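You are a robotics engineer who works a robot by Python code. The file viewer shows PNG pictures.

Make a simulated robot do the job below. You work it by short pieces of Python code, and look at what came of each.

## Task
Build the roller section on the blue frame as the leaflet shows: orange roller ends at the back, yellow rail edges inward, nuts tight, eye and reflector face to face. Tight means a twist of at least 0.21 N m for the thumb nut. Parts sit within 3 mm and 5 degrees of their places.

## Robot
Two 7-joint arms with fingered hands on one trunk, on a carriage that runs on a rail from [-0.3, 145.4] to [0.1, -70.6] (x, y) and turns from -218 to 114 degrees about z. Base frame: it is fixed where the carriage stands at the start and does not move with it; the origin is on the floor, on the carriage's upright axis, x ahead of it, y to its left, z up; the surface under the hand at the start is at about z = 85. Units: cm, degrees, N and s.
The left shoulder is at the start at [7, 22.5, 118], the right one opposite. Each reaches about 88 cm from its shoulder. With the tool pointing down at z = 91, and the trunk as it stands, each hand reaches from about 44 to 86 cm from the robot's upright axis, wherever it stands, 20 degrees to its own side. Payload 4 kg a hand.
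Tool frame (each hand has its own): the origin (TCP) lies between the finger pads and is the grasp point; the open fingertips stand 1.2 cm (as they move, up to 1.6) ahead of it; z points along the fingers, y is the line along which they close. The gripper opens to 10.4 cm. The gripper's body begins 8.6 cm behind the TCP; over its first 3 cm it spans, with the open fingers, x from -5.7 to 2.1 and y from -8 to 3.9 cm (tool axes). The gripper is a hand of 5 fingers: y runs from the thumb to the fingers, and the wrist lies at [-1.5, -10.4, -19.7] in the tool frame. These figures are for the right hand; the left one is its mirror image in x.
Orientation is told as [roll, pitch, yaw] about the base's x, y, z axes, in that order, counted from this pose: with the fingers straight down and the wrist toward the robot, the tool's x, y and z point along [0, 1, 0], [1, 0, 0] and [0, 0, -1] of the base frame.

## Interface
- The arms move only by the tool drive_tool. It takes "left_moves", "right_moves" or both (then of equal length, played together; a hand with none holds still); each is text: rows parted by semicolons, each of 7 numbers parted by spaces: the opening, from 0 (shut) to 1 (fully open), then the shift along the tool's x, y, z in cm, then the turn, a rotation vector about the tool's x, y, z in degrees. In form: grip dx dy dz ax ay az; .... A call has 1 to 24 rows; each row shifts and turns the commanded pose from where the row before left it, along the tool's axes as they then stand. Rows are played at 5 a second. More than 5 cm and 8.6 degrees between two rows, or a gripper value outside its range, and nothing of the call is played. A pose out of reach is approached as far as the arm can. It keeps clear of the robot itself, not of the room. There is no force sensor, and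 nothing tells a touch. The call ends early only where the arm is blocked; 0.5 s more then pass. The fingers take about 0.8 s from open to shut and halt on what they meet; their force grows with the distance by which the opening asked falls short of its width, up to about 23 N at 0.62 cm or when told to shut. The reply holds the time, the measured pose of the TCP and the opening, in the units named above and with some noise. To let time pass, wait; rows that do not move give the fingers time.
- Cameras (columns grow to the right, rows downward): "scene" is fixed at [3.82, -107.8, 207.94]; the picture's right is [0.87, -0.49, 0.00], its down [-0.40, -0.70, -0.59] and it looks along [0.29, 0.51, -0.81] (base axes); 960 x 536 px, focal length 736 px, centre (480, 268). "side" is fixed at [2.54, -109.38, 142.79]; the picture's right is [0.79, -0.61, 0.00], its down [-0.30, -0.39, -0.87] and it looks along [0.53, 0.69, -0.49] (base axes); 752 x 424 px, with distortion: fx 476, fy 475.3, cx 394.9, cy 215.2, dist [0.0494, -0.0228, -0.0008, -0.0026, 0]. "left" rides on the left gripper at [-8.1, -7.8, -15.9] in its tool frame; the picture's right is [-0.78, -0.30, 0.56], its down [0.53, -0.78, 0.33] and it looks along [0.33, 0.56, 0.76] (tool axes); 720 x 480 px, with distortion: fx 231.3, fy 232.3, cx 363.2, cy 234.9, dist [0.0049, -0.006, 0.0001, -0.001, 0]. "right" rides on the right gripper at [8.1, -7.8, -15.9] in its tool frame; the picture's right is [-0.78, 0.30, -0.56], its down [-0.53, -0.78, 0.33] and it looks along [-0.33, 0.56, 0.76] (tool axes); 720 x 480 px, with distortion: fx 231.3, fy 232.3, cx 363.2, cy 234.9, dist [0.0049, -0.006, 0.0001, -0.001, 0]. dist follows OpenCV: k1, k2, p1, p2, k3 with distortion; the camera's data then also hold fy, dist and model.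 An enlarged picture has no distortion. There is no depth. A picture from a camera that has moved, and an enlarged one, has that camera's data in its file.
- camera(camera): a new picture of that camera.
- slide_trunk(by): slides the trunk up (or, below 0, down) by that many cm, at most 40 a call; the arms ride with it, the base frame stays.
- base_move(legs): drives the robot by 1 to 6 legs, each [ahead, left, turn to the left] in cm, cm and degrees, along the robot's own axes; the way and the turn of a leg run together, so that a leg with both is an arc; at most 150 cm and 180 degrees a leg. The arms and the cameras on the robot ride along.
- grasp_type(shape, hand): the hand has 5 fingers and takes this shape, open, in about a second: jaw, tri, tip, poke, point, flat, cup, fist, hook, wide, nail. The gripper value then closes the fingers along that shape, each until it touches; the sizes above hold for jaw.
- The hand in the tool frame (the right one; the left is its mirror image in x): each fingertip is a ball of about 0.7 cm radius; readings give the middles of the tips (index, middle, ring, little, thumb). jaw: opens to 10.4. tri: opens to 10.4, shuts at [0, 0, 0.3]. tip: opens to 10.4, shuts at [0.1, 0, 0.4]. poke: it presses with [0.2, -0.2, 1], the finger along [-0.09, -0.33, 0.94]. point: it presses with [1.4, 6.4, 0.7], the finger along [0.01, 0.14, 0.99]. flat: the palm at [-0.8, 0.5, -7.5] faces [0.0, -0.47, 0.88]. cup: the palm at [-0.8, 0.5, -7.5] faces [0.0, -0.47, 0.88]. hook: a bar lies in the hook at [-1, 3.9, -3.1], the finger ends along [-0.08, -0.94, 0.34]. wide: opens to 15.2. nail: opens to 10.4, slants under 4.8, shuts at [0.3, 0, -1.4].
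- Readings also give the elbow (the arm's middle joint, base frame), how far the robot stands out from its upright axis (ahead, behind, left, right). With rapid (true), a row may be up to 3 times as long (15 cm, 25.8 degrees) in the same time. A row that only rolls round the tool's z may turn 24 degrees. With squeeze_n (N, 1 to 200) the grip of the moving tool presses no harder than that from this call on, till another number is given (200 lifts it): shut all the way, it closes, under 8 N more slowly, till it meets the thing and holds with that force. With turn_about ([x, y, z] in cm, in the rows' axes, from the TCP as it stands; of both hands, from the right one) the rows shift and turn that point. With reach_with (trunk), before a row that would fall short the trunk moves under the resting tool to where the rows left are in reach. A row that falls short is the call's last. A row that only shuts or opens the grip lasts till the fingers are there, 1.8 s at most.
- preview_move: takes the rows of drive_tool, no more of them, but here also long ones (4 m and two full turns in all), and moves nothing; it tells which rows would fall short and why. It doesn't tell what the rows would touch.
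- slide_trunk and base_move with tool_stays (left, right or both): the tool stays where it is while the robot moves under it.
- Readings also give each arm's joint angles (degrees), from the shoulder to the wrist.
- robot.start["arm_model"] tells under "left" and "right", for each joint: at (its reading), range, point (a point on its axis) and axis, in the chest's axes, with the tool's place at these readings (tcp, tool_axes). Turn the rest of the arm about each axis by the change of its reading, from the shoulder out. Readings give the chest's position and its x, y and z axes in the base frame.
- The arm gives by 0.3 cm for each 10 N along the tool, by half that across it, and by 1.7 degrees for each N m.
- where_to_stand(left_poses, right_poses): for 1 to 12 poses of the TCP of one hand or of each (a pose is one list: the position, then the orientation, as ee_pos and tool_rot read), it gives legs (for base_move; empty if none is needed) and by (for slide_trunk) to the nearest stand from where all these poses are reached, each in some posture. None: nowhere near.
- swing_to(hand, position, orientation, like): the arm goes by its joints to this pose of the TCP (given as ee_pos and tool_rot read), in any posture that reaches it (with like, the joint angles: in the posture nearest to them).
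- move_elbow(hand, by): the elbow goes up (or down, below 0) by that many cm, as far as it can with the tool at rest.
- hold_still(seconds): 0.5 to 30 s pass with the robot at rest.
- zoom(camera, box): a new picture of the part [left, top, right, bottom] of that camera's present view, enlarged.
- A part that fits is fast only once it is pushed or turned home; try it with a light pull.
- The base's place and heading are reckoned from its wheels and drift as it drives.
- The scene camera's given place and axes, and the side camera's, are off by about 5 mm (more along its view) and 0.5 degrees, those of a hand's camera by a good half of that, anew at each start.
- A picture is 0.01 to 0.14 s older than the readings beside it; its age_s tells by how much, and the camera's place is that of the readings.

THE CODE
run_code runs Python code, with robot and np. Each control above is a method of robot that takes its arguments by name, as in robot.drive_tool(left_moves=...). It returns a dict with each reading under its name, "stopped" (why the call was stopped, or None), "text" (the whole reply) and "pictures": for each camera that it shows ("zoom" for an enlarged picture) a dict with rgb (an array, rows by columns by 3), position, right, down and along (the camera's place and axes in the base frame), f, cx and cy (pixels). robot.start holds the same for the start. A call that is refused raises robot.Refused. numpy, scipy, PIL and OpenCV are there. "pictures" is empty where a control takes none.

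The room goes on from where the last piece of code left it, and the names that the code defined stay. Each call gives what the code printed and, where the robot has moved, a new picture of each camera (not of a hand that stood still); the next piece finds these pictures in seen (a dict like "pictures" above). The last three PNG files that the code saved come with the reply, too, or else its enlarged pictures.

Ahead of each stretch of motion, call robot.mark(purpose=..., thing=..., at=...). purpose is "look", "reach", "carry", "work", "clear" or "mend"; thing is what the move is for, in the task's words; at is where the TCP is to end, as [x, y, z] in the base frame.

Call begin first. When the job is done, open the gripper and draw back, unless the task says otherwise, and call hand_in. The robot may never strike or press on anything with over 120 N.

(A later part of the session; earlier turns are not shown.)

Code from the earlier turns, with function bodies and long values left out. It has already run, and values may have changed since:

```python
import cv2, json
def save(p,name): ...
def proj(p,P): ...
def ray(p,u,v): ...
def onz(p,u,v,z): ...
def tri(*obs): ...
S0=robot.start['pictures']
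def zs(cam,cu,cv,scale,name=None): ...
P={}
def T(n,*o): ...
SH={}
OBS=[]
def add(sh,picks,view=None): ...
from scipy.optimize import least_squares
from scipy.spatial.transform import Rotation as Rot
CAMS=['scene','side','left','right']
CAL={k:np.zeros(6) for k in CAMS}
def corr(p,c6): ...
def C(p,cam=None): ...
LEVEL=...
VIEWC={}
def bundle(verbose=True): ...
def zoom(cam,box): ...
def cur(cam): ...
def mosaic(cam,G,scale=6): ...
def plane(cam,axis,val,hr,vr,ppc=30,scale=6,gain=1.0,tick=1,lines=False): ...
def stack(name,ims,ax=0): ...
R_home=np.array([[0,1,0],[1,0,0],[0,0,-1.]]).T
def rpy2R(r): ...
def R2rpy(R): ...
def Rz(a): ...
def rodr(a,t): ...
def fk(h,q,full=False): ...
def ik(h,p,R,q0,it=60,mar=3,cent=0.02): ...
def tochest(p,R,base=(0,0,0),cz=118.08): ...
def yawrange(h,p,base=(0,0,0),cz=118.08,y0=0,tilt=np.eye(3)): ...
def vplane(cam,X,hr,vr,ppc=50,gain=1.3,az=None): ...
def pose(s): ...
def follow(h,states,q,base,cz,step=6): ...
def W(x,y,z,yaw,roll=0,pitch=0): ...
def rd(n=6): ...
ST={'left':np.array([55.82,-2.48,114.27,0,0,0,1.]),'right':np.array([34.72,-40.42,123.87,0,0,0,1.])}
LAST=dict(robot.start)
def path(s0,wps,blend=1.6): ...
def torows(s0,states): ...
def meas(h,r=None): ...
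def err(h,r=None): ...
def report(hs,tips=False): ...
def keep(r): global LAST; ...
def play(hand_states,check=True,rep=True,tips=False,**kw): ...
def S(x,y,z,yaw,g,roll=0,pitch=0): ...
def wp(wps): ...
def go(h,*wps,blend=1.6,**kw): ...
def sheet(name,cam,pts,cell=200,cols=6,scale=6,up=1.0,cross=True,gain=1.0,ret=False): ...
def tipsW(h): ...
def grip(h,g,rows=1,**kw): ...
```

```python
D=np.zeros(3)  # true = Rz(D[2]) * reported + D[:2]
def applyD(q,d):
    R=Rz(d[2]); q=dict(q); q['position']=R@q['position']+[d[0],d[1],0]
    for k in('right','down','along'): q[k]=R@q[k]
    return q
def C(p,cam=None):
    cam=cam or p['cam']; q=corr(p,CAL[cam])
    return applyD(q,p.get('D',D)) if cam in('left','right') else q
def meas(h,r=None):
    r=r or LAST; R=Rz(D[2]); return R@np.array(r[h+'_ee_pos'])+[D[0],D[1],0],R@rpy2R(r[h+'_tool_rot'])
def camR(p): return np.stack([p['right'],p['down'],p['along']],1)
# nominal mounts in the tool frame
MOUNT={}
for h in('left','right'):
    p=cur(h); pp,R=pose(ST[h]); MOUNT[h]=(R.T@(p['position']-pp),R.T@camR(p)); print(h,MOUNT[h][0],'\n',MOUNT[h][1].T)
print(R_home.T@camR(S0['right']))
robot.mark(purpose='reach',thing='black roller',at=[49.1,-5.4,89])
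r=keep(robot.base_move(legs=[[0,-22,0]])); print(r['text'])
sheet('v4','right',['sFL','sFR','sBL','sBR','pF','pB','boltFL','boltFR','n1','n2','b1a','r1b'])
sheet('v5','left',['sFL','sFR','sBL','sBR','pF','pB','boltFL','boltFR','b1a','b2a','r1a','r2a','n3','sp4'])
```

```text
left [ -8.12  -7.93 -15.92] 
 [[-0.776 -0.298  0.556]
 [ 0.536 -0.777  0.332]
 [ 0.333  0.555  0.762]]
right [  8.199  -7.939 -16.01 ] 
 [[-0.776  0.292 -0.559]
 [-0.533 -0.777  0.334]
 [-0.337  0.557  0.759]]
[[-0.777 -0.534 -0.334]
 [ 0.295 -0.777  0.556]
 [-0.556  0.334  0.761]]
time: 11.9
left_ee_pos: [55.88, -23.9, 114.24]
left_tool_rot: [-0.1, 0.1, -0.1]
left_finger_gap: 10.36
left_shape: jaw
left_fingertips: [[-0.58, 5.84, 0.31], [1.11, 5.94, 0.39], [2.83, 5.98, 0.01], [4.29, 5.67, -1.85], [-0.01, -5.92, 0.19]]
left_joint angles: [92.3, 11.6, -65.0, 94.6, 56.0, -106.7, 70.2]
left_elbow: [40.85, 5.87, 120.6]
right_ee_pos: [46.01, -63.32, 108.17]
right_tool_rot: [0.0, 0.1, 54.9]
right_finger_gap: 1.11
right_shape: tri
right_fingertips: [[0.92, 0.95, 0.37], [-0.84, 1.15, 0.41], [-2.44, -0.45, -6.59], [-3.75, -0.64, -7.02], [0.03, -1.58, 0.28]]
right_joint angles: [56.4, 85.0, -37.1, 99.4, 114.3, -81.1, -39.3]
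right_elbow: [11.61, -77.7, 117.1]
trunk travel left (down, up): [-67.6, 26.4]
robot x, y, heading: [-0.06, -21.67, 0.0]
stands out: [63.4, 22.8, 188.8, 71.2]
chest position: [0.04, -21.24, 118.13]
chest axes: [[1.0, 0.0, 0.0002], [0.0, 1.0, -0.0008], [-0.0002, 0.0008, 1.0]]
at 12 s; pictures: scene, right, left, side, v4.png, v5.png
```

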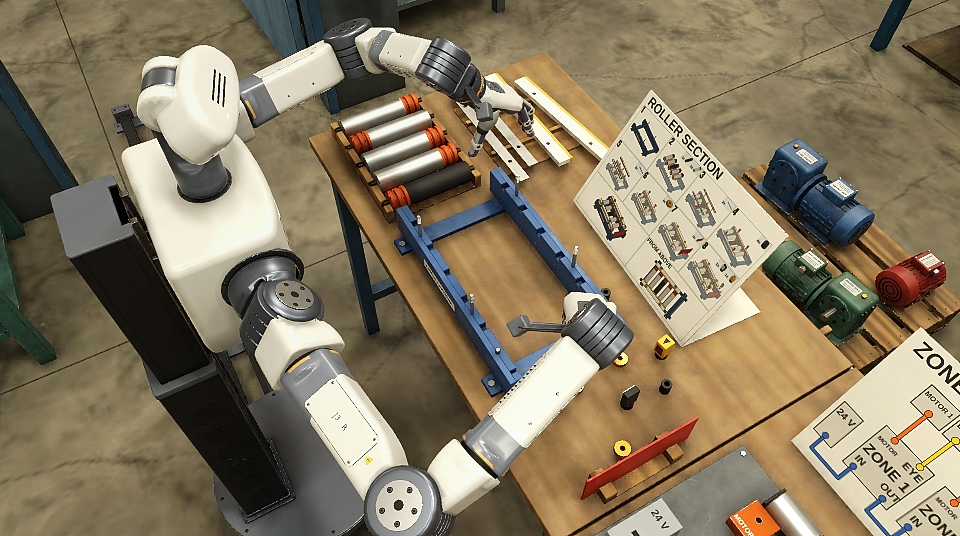

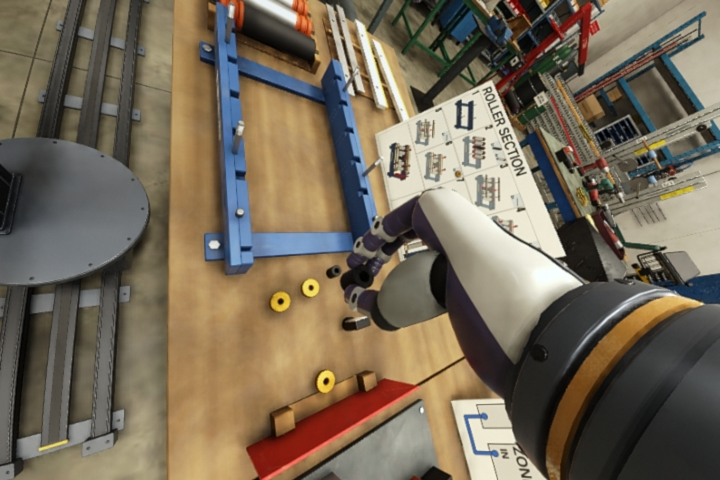

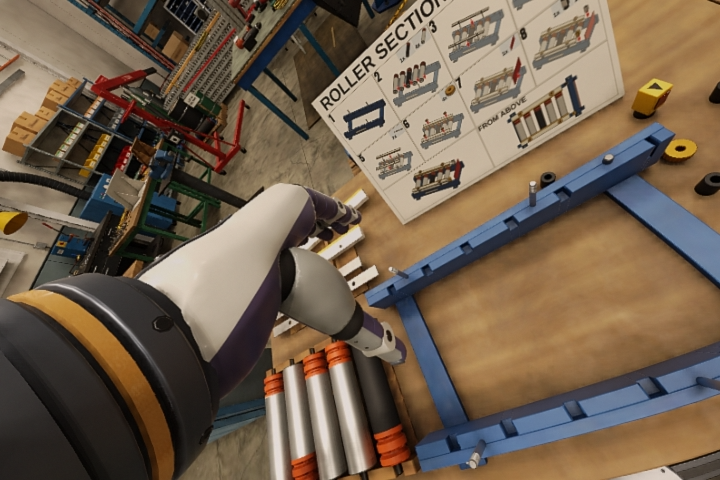

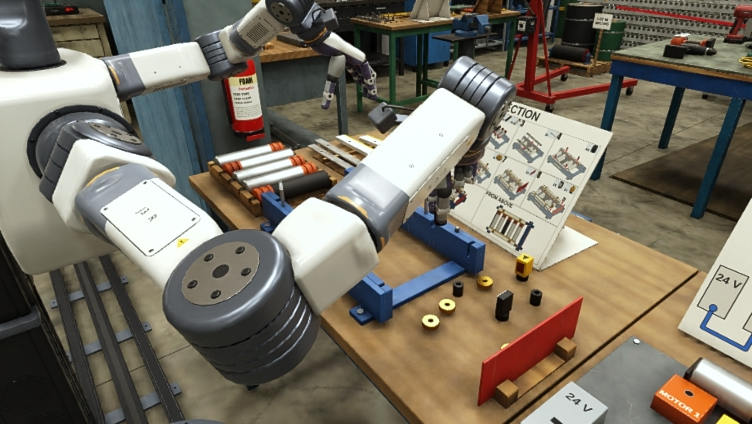

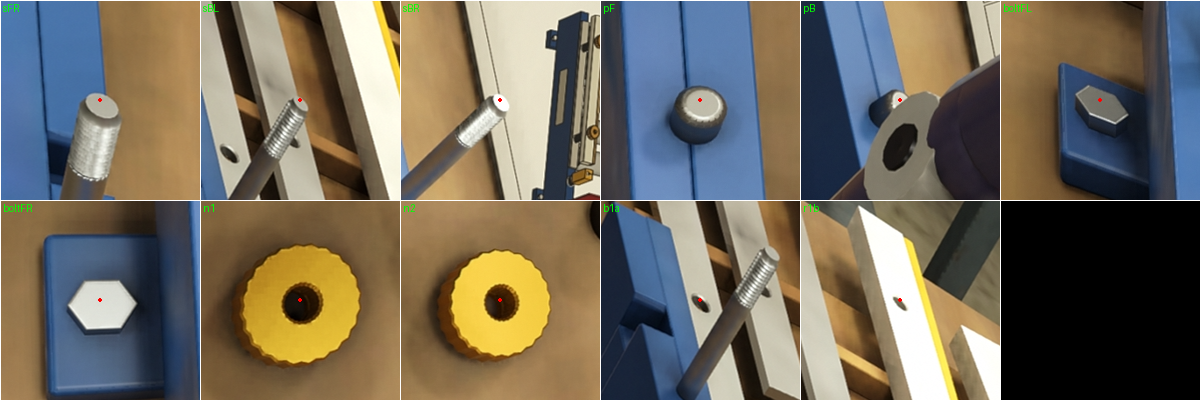

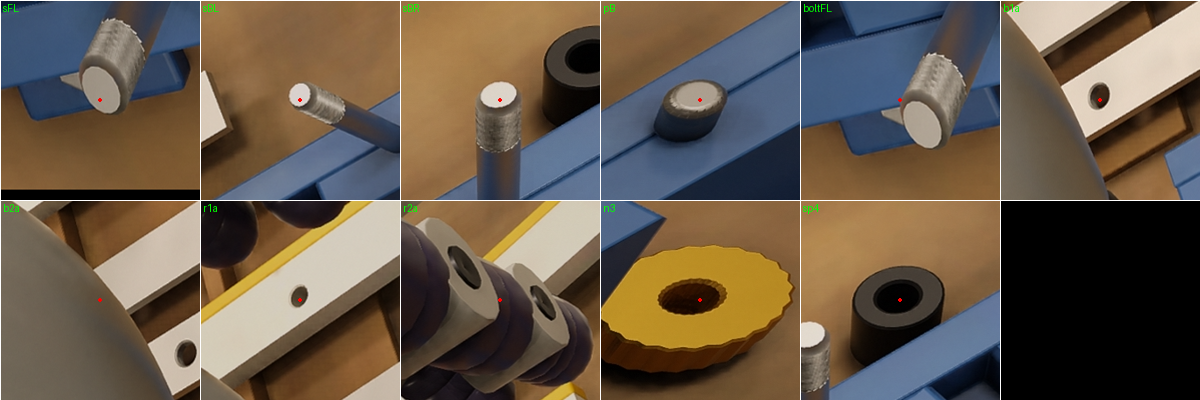

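```python
EPOCH=1; VE={v:0 for v in ['s3','s4','s5','v1','v2','v3']}; DS={0:np.zeros(3),1:np.zeros(3)}
def add(sh,picks,view=None):
    cells=SH[sh]['cells']; VE[view or sh]=EPOCH
    for k,v in picks.items():
        ck=v[2] if len(v)>2 else k
        OBS.append((view or sh,cells[ck],k,v[0],v[1]))
def bundle(verbose=False,show=()):
    global D
    names=sorted({o[2] for o in OBS}); views=sorted({o[0] for o in OBS if o[1]['cam'] in('left','right')}); ne=max(DS)
    x0=np.concatenate([CAL[k] for k in CAMS]+[P[n] for n in names]+[VIEWC.get(v,np.zeros(6)) for v in views]+[DS[e] for e in range(1,ne+1)])
    ni={n:i for i,n in enumerate(names)}; vi={v:i for i,v in enumerate(views)}; o1=24+3*len(names); o2=o1+6*len(views)
    Rs=[];ps=[]
    for v,p,n,u,w in OBS:
        U,s,vt=np.linalg.svd(camR(p)); Rs.append(U@vt); ps.append(p['position'])
    Rs=np.array(Rs);ps=np.array(ps,float); ci=np.array([CAMS.index(o[1]['cam']) for o in OBS]); pi=np.array([ni[o[2]] for o in OBS])
    ei=np.array([VE.get(o[0],0) if o[1]['cam'] in('left','right') else 0 for o in OBS])
    vv=np.array([vi.get(o[0],len(views)) for o in OBS]); fs=np.array([o[1]['f'] for o in OBS]); uv=np.array([[o[3]-o[1]['cx'],o[4]-o[1]['cy']] for o in OBS])
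    def res(x,raw=False):
        cs=x[:24].reshape(4,6); X=x[24:o1].reshape(-1,3); V_=np.vstack([x[o1:o2].reshape(-1,6),np.zeros(6)]); Dd=np.vstack([np.zeros(3),x[o2:].reshape(-1,3)])
        c=cs[ci]+V_[vv]; d=Dd[ei]; Y=X[pi].copy(); Y[:,:2]-=d[:,:2]; a=np.radians(d[:,2])
        Y=np.stack([np.cos(a)*Y[:,0]+np.sin(a)*Y[:,1],-np.sin(a)*Y[:,0]+np.cos(a)*Y[:,1],Y[:,2]],1)
        dl=np.einsum('nij,ni->nj',Rs,Y-ps)-c[:,:3]
        dl=Rot.from_rotvec(-np.radians(c[:,3:])).apply(dl)
        r=(dl[:,:2]/dl[:,2:]*fs[:,None]-uv)
        if raw: return r
        out=[r.ravel()/1.2,cs[0]/[.5,.5,1,.5,.5,.5],cs[1]/[.5,.5,1,.5,.5,.5],cs[2]/[.25,.25,.3,.3,.3,.3],cs[3]/[.25,.25,.3,.3,.3,.3],(V_[:-1]/[.07,.07,.07,.08,.08,.08]).ravel(),(np.diff(Dd,axis=0)/[.3,.4,.3]).ravel()]
        for g in LEVEL:
            zz=np.array([X[ni[n],2] for n in g if n in ni])
            if len(zz)>1: out.append((zz-zz.mean())/.02)
        return np.concatenate(out)
    s=least_squares(res,x0,loss='soft_l1',f_scale=2); x=s.x
    for i,k in enumerate(CAMS): CAL[k]=x[6*i:6*i+6].copy()
    for n,i in ni.items(): P[n]=x[24+3*i:27+3*i].copy()
    for v,i in vi.items(): VIEWC[v]=x[o1+6*i:o1+6*i+6].copy()
    for e_ in range(1,ne+1): DS[e_]=x[o2+3*e_-3:o2+3*e_].copy()
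    D=DS[EPOCH]
    r=res(x,True); print('rms px %.2f'%np.sqrt((r**2).mean()),'worst',[(OBS[i][0],OBS[i][2],r[i].round(1)) for i in np.argsort(-np.linalg.norm(r,axis=1))[:3]],'D',D)
    print({k:CAL[k].round(2) for k in CAMS[2:]})
    for n in (names if verbose else show): print(n,P[n])
add('v4',dict(sFR=(102,106),sBL=(301,105),sBR=(501,103),pF=(700,103),boltFL=(1101,103),boltFR=(102,305),n1=(302,302),n2=(502,302),b1a=(701,303),r1b=(900,303)))
add('v5',dict(sFL=(101,90),sBL=(299,94),sBR=(498,95),pB=(694,96),b1a=(1099,96),r1a=(299,296),n3=(692,296),sp4=(898,296)))
bundle(show=['sFL','sFR','sBL','sBR'])
print({k:VIEWC[k].round(2) for k in ['v4','v5']})
def campose(v):
    o=[o for o in OBS if o[0]==v][0]; p=o[1]; return applyD(corr(p,CAL[p['cam']]+VIEWC[v]),DS[VE[v]])
for a_,b_ in[('s4','v5'),('v3','v4')]:
    A,B=campose(a_),campose(b_); print(B['position']-A['position'],np.degrees(Rot.from_matrix(camR(B)@camR(A).T).as_rotvec()))
print(meas('left')[0],meas('right')[0])
```

```text
rms px 0.58 worst [('v1', 'sFL', array([ 0.1, -2.4])), ('s2', 'boltFR', array([-0.4,  2. ])), ('v3', 'pB', array([-1.3, -1.4]))] D [-0.059  0.071  0.005]
{'left': array([-0.01,  0.07,  0.15, -0.15, -0.1 ,  0.05]), 'right': array([ 0.03,  0.15, -0.15, -0.06,  0.09, -0.09])}
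sFL [ 39.658 -20.353  98.781]
sFR [ 39.691 -41.897  98.801]
sBL [ 62.422 -20.318  98.795]
sBR [ 62.445 -41.872  98.798]
{'v4': array([ 0.03, -0.01, -0.01,  0.01,  0.01,  0.  ]), 'v5': array([ 0.01,  0.02, -0.01, -0.01,  0.04,  0.  ])}
[ -0.014 -21.381   0.01 ] [ 0.01  -0.099  0.011]
[  0.016 -21.272   0.075] [-0.198  0.173  0.105]
[ 55.823 -23.824 114.24 ] [ 45.957 -63.245 108.17 ]
at 12 s; pictures: none, as the robot has not moved
```

```python
for h in ST: ST[h][1]-=21.34
RY=[-5.38,1.22,7.82,14.42,21.02]; RX=49.12; RZ=88.85
robot.mark(purpose='reach',thing='black roller',at=[RX+.4,RY[0],89.1])
go('left',S(RX+.6,RY[0]-.5,100,84,.55),(S(RX+.4,RY[0],93.5,90,.5),3),tips=True)
sheet('v6','left',['sFL','sBL','sBR','boltFL','b1a','b1b','b2a','b2b','r1a','r1b','r2a','r2b'])
```

```text
left [49.57, -5.51, 93.42] [0.0, 0.1, 90.1] err [-0.01 -0.05 -0.08] [-0.1 -0.   0.1] gap 5.2 q [ 109   20 -122  102   94  -98  166] t 15.1 cz 118.17
   tips [[-0.6, 3.32, 0.44], [1.14, 3.3, 0.4], [2.72, 3.36, 0.07], [4.18, 3.56, -1.2], [-0.01, -3.4, 0.31]]
at 15 s; pictures: scene, left, side, v6.png
```

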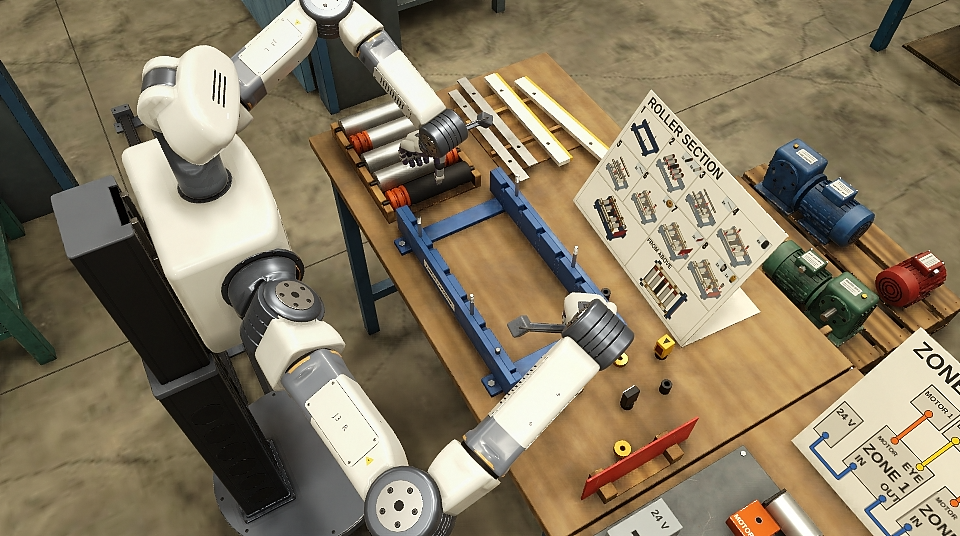

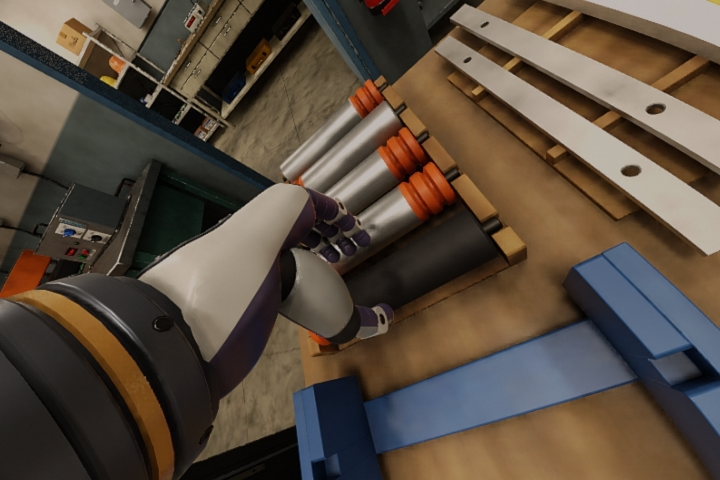

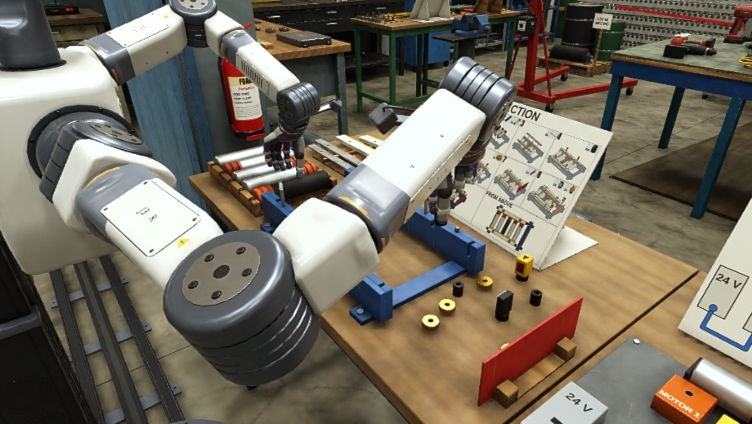

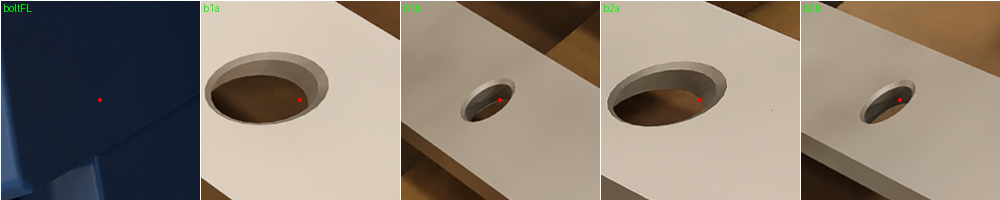

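```python
add('v6',dict(b1a=(266,89),b1b=(488,101),b2a=(667,94),b2b=(888,102)))
bundle(show=['sFL','sBR','b1a','b1b']); print({k:VIEWC[k].round(2) for k in ['s4','v4','v5','v6']})
p=C(cur('left')); pp,R=pose(ST['left']); print(R.T@(p['position']-pp)); p=cur('left'); print(R.T@(p['position']+[D[0],D[1],0]-pp))
def circ(c,ax,r,n=40):
    ax=np.array(ax,float); ax/=np.linalg.norm(ax); a=np.cross(ax,[0,0,1.] if abs(ax[2])<.9 else [1.,0,0]); a/=np.linalg.norm(a); b=np.cross(ax,a); t=np.linspace(0,2*np.pi,n)[:,None]
    return np.array(c)+r*(np.cos(t)*a+np.sin(t)*b)
def over(cam,X,scale,curves=(),gain=1.0,crop=None,cal=None):
    p=C(cur(cam)); uv=proj(p,X); z=zs(cam,uv[0],uv[1],scale); zc=C(z) if cal is None else cal(z)
    im=(255*(z['rgb']/255.)**(1/gain)).astype(np.uint8).copy()
    for cv_ in curves:
        q=proj(zc,np.asarray(cv_,float))-.5
        for t in q: cv2.circle(im,(int(round(t[0]*8)),int(round(t[1]*8))),6,(0,255,0),-1,cv2.LINE_AA,3)
    if crop:
        q=proj(zc,X); x0=int(np.clip(q[0]-crop[0]/2,0,im.shape[1]-crop[0])); y0=int(np.clip(q[1]-crop[1]/2,0,im.shape[0]-crop[1])); im=im[y0:y0+crop[1],x0:x0+crop[0]]
    return im
def seg(a,b,n=20): return np.linspace(a,b,n)
def rollerC(c,u=(1,0,0)):
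    c=np.array(c,float);u=np.array(u,float); return [circ(c+s*u*9.85,u,2.38) for s in(-1,1)]+[circ(c+s*u*11.2,u,.55,20) for s in(-1,1)]
cs=sum([rollerC([RX,y,RZ]) for y in RY],[])
stack('o1',[over('left',np.array([59,-2,89.]),4,cs,gain=1.5),over('scene',np.array([50,-4,91.]),6,cs+[circ(t,C(cur('scene'))['along'],.7,20) for t in tipsW('left')])],1)
```

```text
rms px 0.58 worst [('v1', 'sFL', array([ 0.1, -2.4])), ('s2', 'boltFR', array([-0.4,  2. ])), ('v3', 'pB', array([-1.3, -1.4]))] D [ 0.037  0.029 -0.017]
{'left': array([-0.04,  0.22,  0.1 , -0.2 , -0.16, -0.07]), 'right': array([ 0.02,  0.16, -0.17,  0.02,  0.04, -0.2 ])}
sFL [ 39.589 -20.311  98.736]
sBR [ 62.465 -41.81   98.753]
b1a [69.15  -6.38  87.485]
b1b [69.057 15.211 87.482]
{'s4': array([-0.01, -0.03,  0.04, -0.  , -0.05, -0.  ]), 'v4': array([ 0.01, -0.03, -0.01,  0.02,  0.  , -0.01]), 'v5': array([-0.01,  0.02,  0.01, -0.02,  0.03, -0.01]), 'v6': array([ 0.01,  0.03, -0.04,  0.01,  0.  ,  0.01])}
[ -7.833  -7.964 -15.763]
[ -8.017  -7.841 -15.89 ]
at 15 s; pictures: o1.png
```

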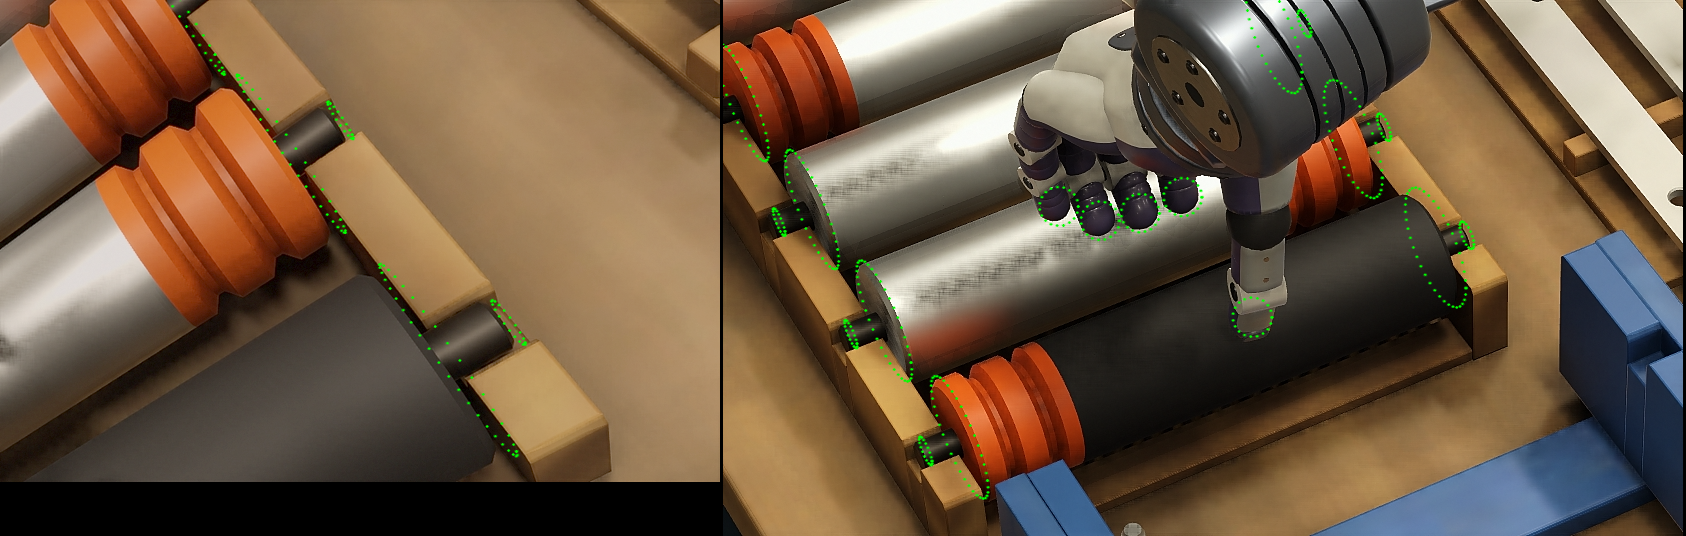

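```python
RX=49.02; RY=[-5.3,1.3,7.9,14.5,21.1]; RZ=88.77
go('left',(S(RX+.4,RY[0]+.05,89.1,90,.5),2.0))
grip('left',0,tips=True)
robot.mark(purpose='carry',thing='black roller',at=[50.65,-31.1,92.3])
go('left',(S(RX+.4,RY[0]+.05,92,90,0),1.5),(S(RX+.4,RY[0]+.05,97,90,0),3),tips=True)
pp,R=pose(ST['left']); c0=np.array([RX,RY[0],RZ+7.9])
stack('o1',[over('left',c0+[10,0,0],4,rollerC(c0),gain=1.5),over('scene',c0,6,rollerC(c0))],1)
```

```text
left [49.53, -5.65, 89.45] [-0.1, -0.2, 90.1] err [ 0.15 -0.39  0.35] [ 0.2 -0.1  0.1] gap 5.16 q [ 104   18 -124  101   91  -96  168] t 16.4 cz 118.13
left [49.31, -5.52, 89.47] [-0.1, -0.1, 90.0] err [-0.07 -0.26  0.37] [ 0.1 -0.1 -0. ] gap 4.21 q [ 104   18 -124  101   91  -95  168] t 17.7 cz 118.12
   tips [[-0.58, 2.99, 0.46], [1.13, 3.01, 0.29], [2.76, 2.86, 0.02], [4.3, 2.79, -1.14], [0.03, -2.55, 0.22]]
left [49.53, -5.39, 97.1] [0.0, 0.1, 90.0] err [ 0.15 -0.13  0.1 ] [-0.1  0.  -0. ] gap 0.0 q [ 113   21 -120  103   97 -101  164] t 19.4 cz 118.13
   tips [[-0.56, 0.79, 0.35], [1.13, 0.98, 0.38], [2.72, 1.14, -0.02], [4.27, 0.9, -1.21], [-0.03, -0.72, 0.32]]
at 19 s; pictures: scene, left, side, o1.png
```

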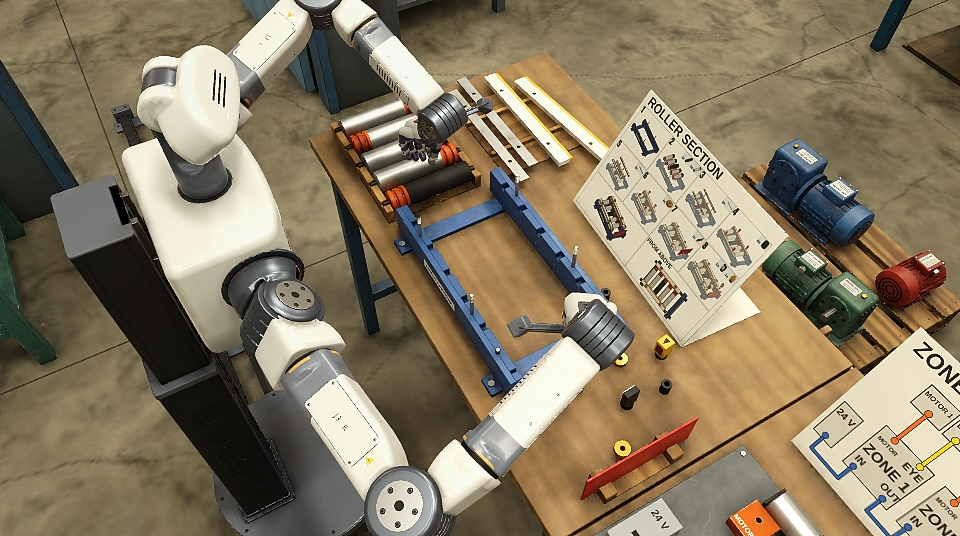

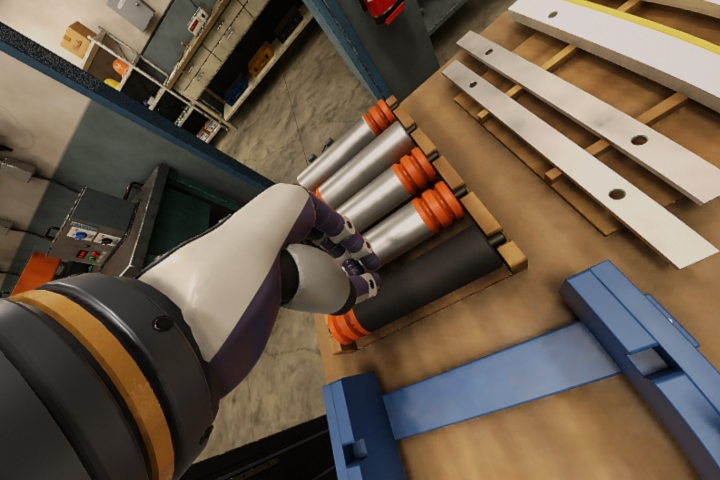

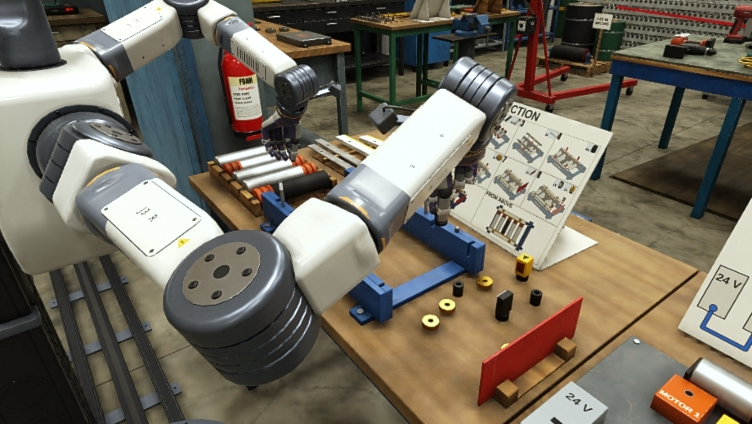

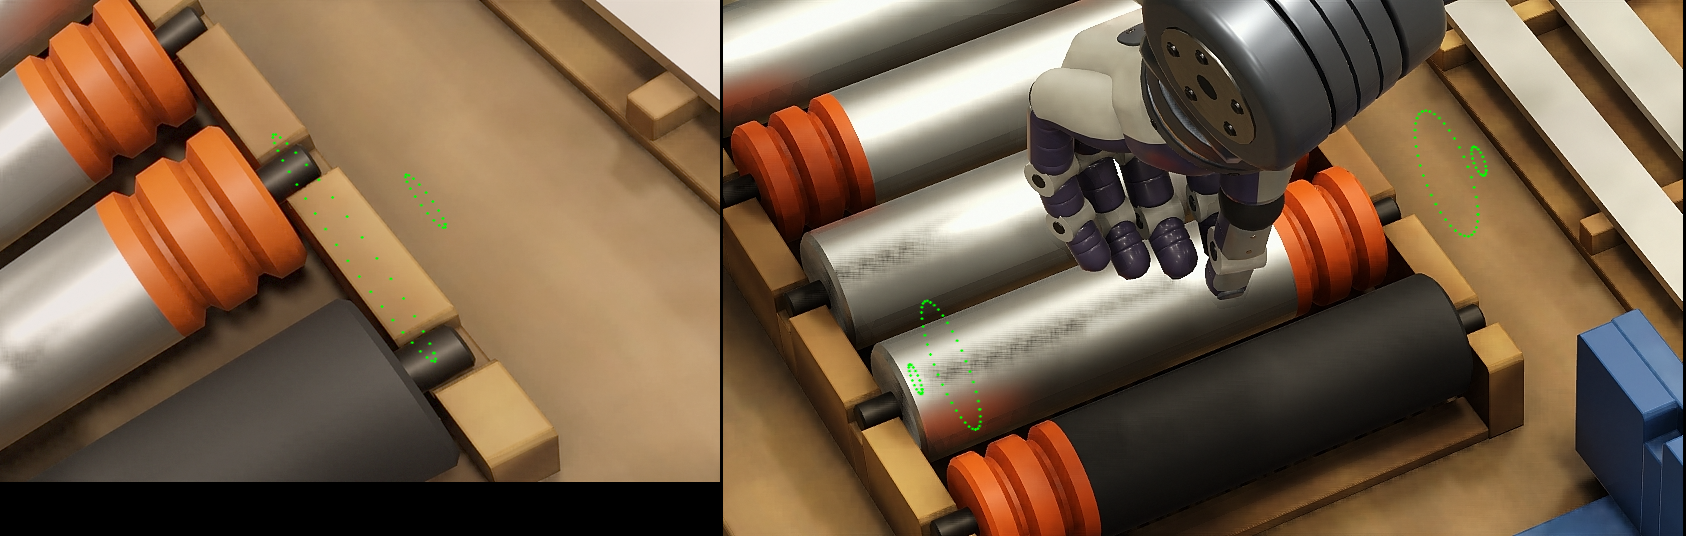

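```python
def C0(p): 
    q=corr(p,CAL[p['cam']]); return q
p1,R1=pose(S(47.64,-39.56,94,90,0))
for nm,ck,a_,b_ in[('idx DIP','idx',(203,75),(106,92)),('th IP','th',(909,205),(751,94)),('idx tip','idx',(179,175),(156,147)),('mid tip','mid',(538,174),(457,150))]:
    X,e_=tri((C0(SH['v1t']['cells'][ck]),*a_),(C0(SH['v1s']['cells'][ck]),*b_)); print(nm,R1.T@(X-p1),e_)
pp,R=pose(ST['left'])
stack('o1',[over('side',pp+[0,0,3],6,gain=1.4),over('left',pp+[0,0,2],4,gain=1.6)],1)
stack('o2',[plane('scene','x',RX-11.15,(25,-9),(92,85),ppc=40,gain=1.4),plane('side','x',RX-11.15,(25,-9),(92,85),ppc=40,gain=1.4)])
```

```text
idx DIP [ 1.621  3.611 -1.176] [0.01, 0.01]
th IP [ 0.808 -3.72  -1.902] [0.02, 0.02]
idx tip [0.787 2.906 0.247] [0.01, 0.01]
mid tip [-1.06   2.988  0.439] [0.02, 0.02]
at 19 s; pictures: o1.png, o2.png
```

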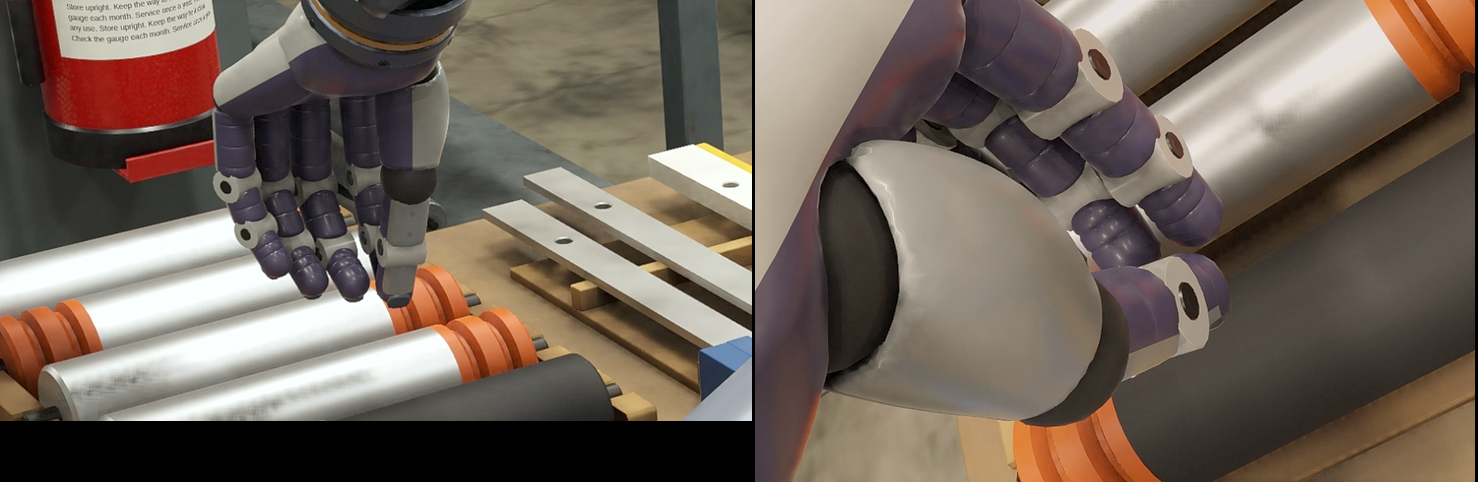

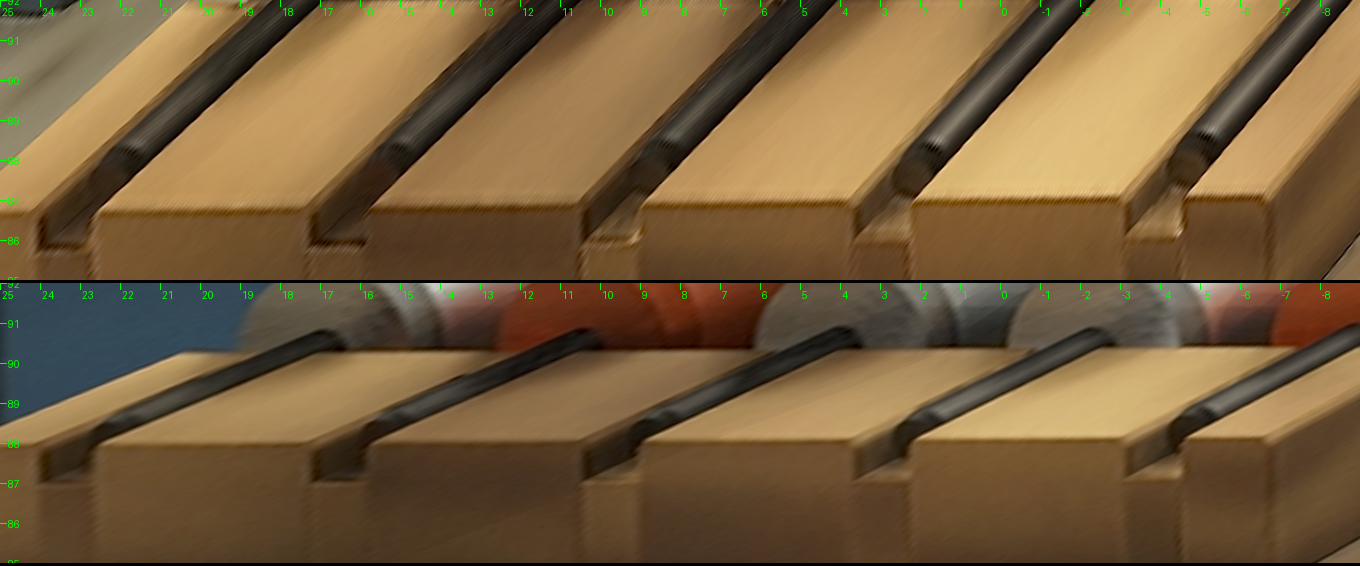

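```python
def tcpfor(c,inhand,yaw,g,pitch=0,roll=0,dz=0):
    R=rpy2R([roll,pitch,yaw]); p=np.array(c,float)-R@np.array(inhand,float); return S(p[0],p[1],p[2]+dz,yaw,g,roll,pitch)
c0=np.array([RX,RY[0],88.8]); ih=[.4,.2,-.45]
s1=tcpfor(c0,ih,90,.54,-18); print(s1)
up=lambda s,dz,g=None: np.array([s[0],s[1],s[2]+dz,s[3],s[4],s[5],s[6] if g is None else g])
pp=path(ST['left'],wp([(up(s1,5.5),2,5),(s1,2)]))
print(robot.preview_move(left_moves='; '.join(torows(ST['left'],pp)))['text'])
q=np.array(LAST['left_joint angles']); print([ (o[0],o[1]) for o in follow('left',[ST['left'][:6],s1[:6],up(s1,14)[:6],[50.6,-31,103,0,-18,-90],[50.6,-31,92,0,-18,-90]],q,(0,-21.3,0),118.1)])
```

```text
[ 49.42   -5.351  88.31    0.    -18.     90.      0.54 ]
every row is in reach
left fingertips at the last pose, as now bent (base frame): [[50.1, -4.6, 88.2], [48.4, -4.5, 88.2], [46.8, -4.3, 88.7], [45.2, -5.0, 89.7], [49.5, -6.0, 87.8]]
[(np.float64(0.0), array([ 107.,    0., -138.,   92.,  100.,  -97.,  169.])), (np.float64(0.0), array([ 123.,    5., -131.,   97.,  106., -107.,  161.])), (np.float64(0.0), array([ 89.,  26., -88.,  94., 116., -42., -33.])), (np.float64(0.0), array([ 75.,  25., -88.,  91., 108., -38., -40.]))]
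at 19 s; pictures: scene, side
```

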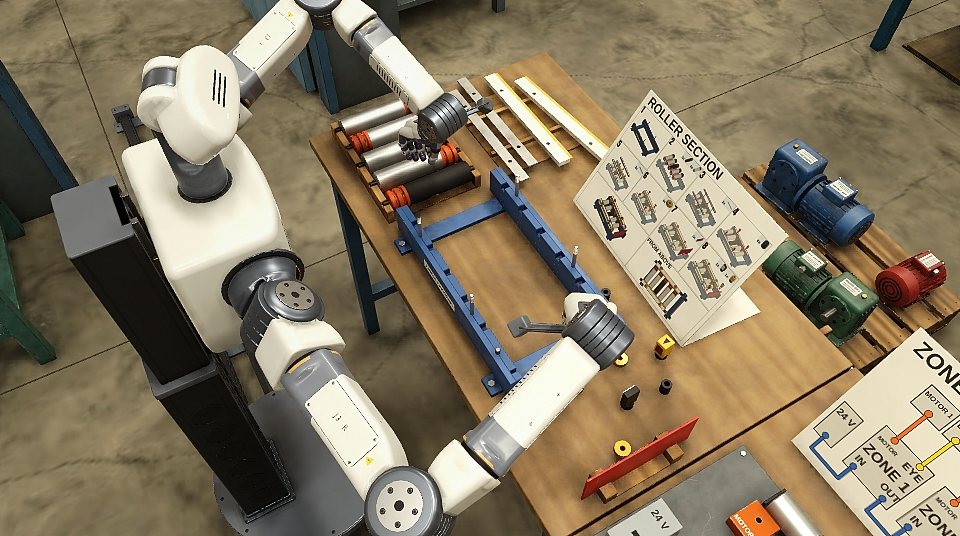

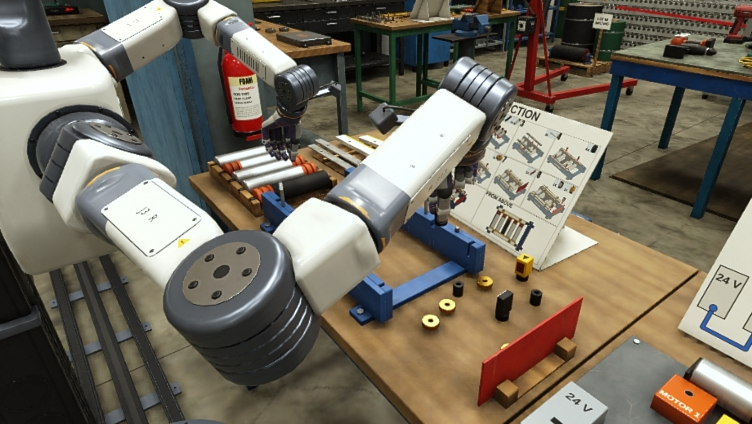

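```python
robot.mark(purpose='mend',thing='black roller',at=list(s1[:3]))
go('left',(up(s1,5.5),1.2,5),(s1,1.8),tips=True)
e1,e2=err('left')
if abs(e1).max()<.3: grip('left',0,tips=True,squeeze_n=200)
stack('o1',[over('left',c0+[0,0,0],4,gain=1.5),over('side',c0,6)],1)
```

```text
left [49.44, -5.46, 88.46] [0.0, -18.0, 90.2] err [ 0.06 -0.09  0.15] [ 0.  -0.   0.2] gap 5.61 q [ 101    6 -130   92   92 -106  170] t 21.7 cz 118.08
   tips [[-0.52, 3.52, 0.41], [1.09, 3.56, 0.4], [2.75, 3.53, 0.03], [4.31, 3.71, -1.24], [-0.01, -3.58, 0.28]]
left [49.42, -5.44, 88.41] [0.1, -18.0, 90.0] err [ 0.04 -0.07  0.1 ] [0.  0.1 0. ] gap 3.99 q [ 101    6 -130   92   92 -106  170] t 23.2 cz 118.08
   tips [[-0.61, 3.01, 0.39], [1.1, 3.0, 0.45], [2.83, 3.09, -0.05], [4.32, 2.77, -1.14], [0.01, -2.56, 0.32]]
at 23 s; pictures: scene, left, side, o1.png
```

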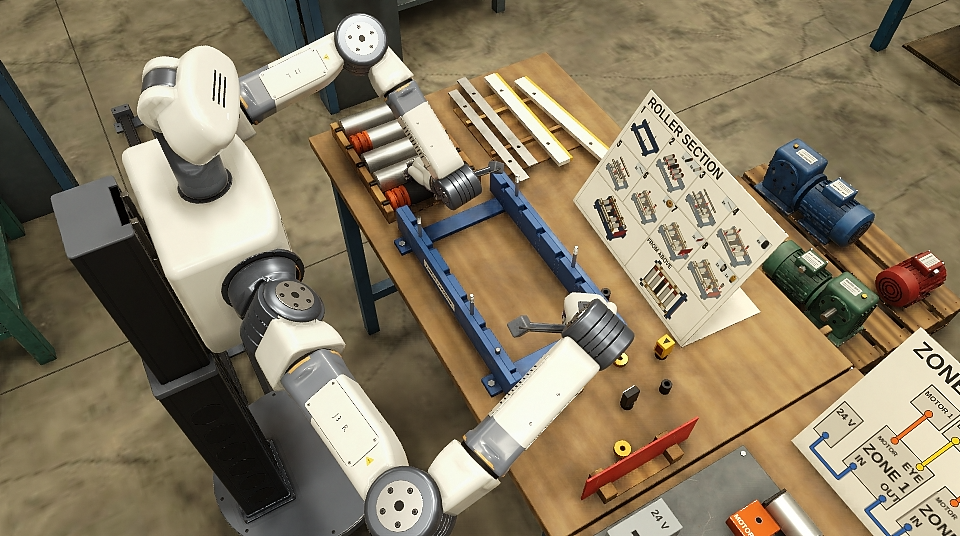

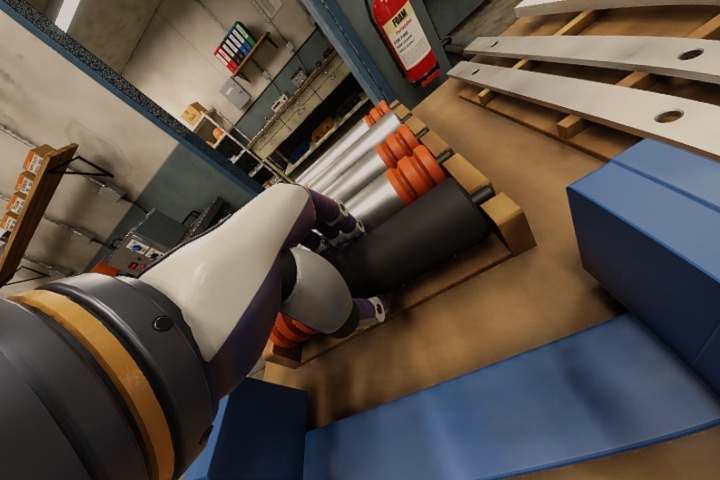

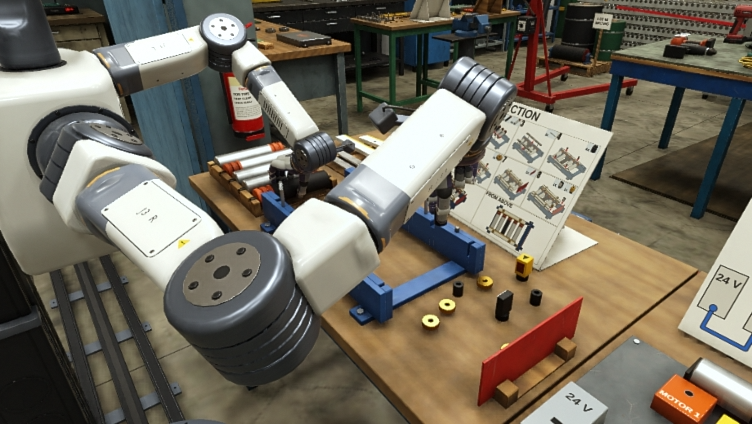

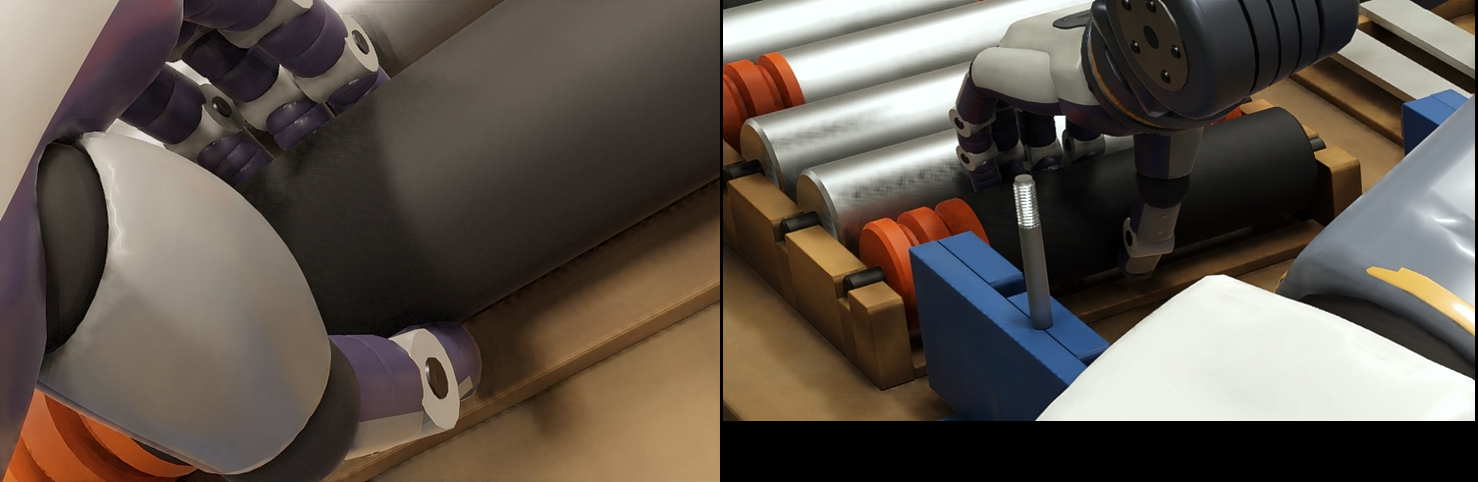

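```python
robot.mark(purpose='carry',thing='black roller',at=[50.65,-31.1,91.6])
s0=ST['left'].copy()
go('left',(up(s0,2),1.0),(up(s0,8),2.5),tips=True)
c1=c0+[0,0,8]
stack('o1',[over('left',c1+[9,0,0],3.5,rollerC(c1),gain=1.5),over('side',c1,6,rollerC(c1))],1)
```

```text
left [49.45, -5.6, 96.36] [0.0, -18.0, 90.3] err [ 0.07 -0.23  0.05] [0.  0.  0.3] gap 3.79 q [ 110    8 -125   96   97 -111  168] t 25.7 cz 118.13
   tips [[-0.61, 2.85, 0.4], [1.1, 3.0, 0.45], [2.74, 2.97, -0.01], [4.32, 2.62, -1.16], [-0.07, -2.68, 0.31]]
at 26 s; pictures: scene, left, side, o1.png
```

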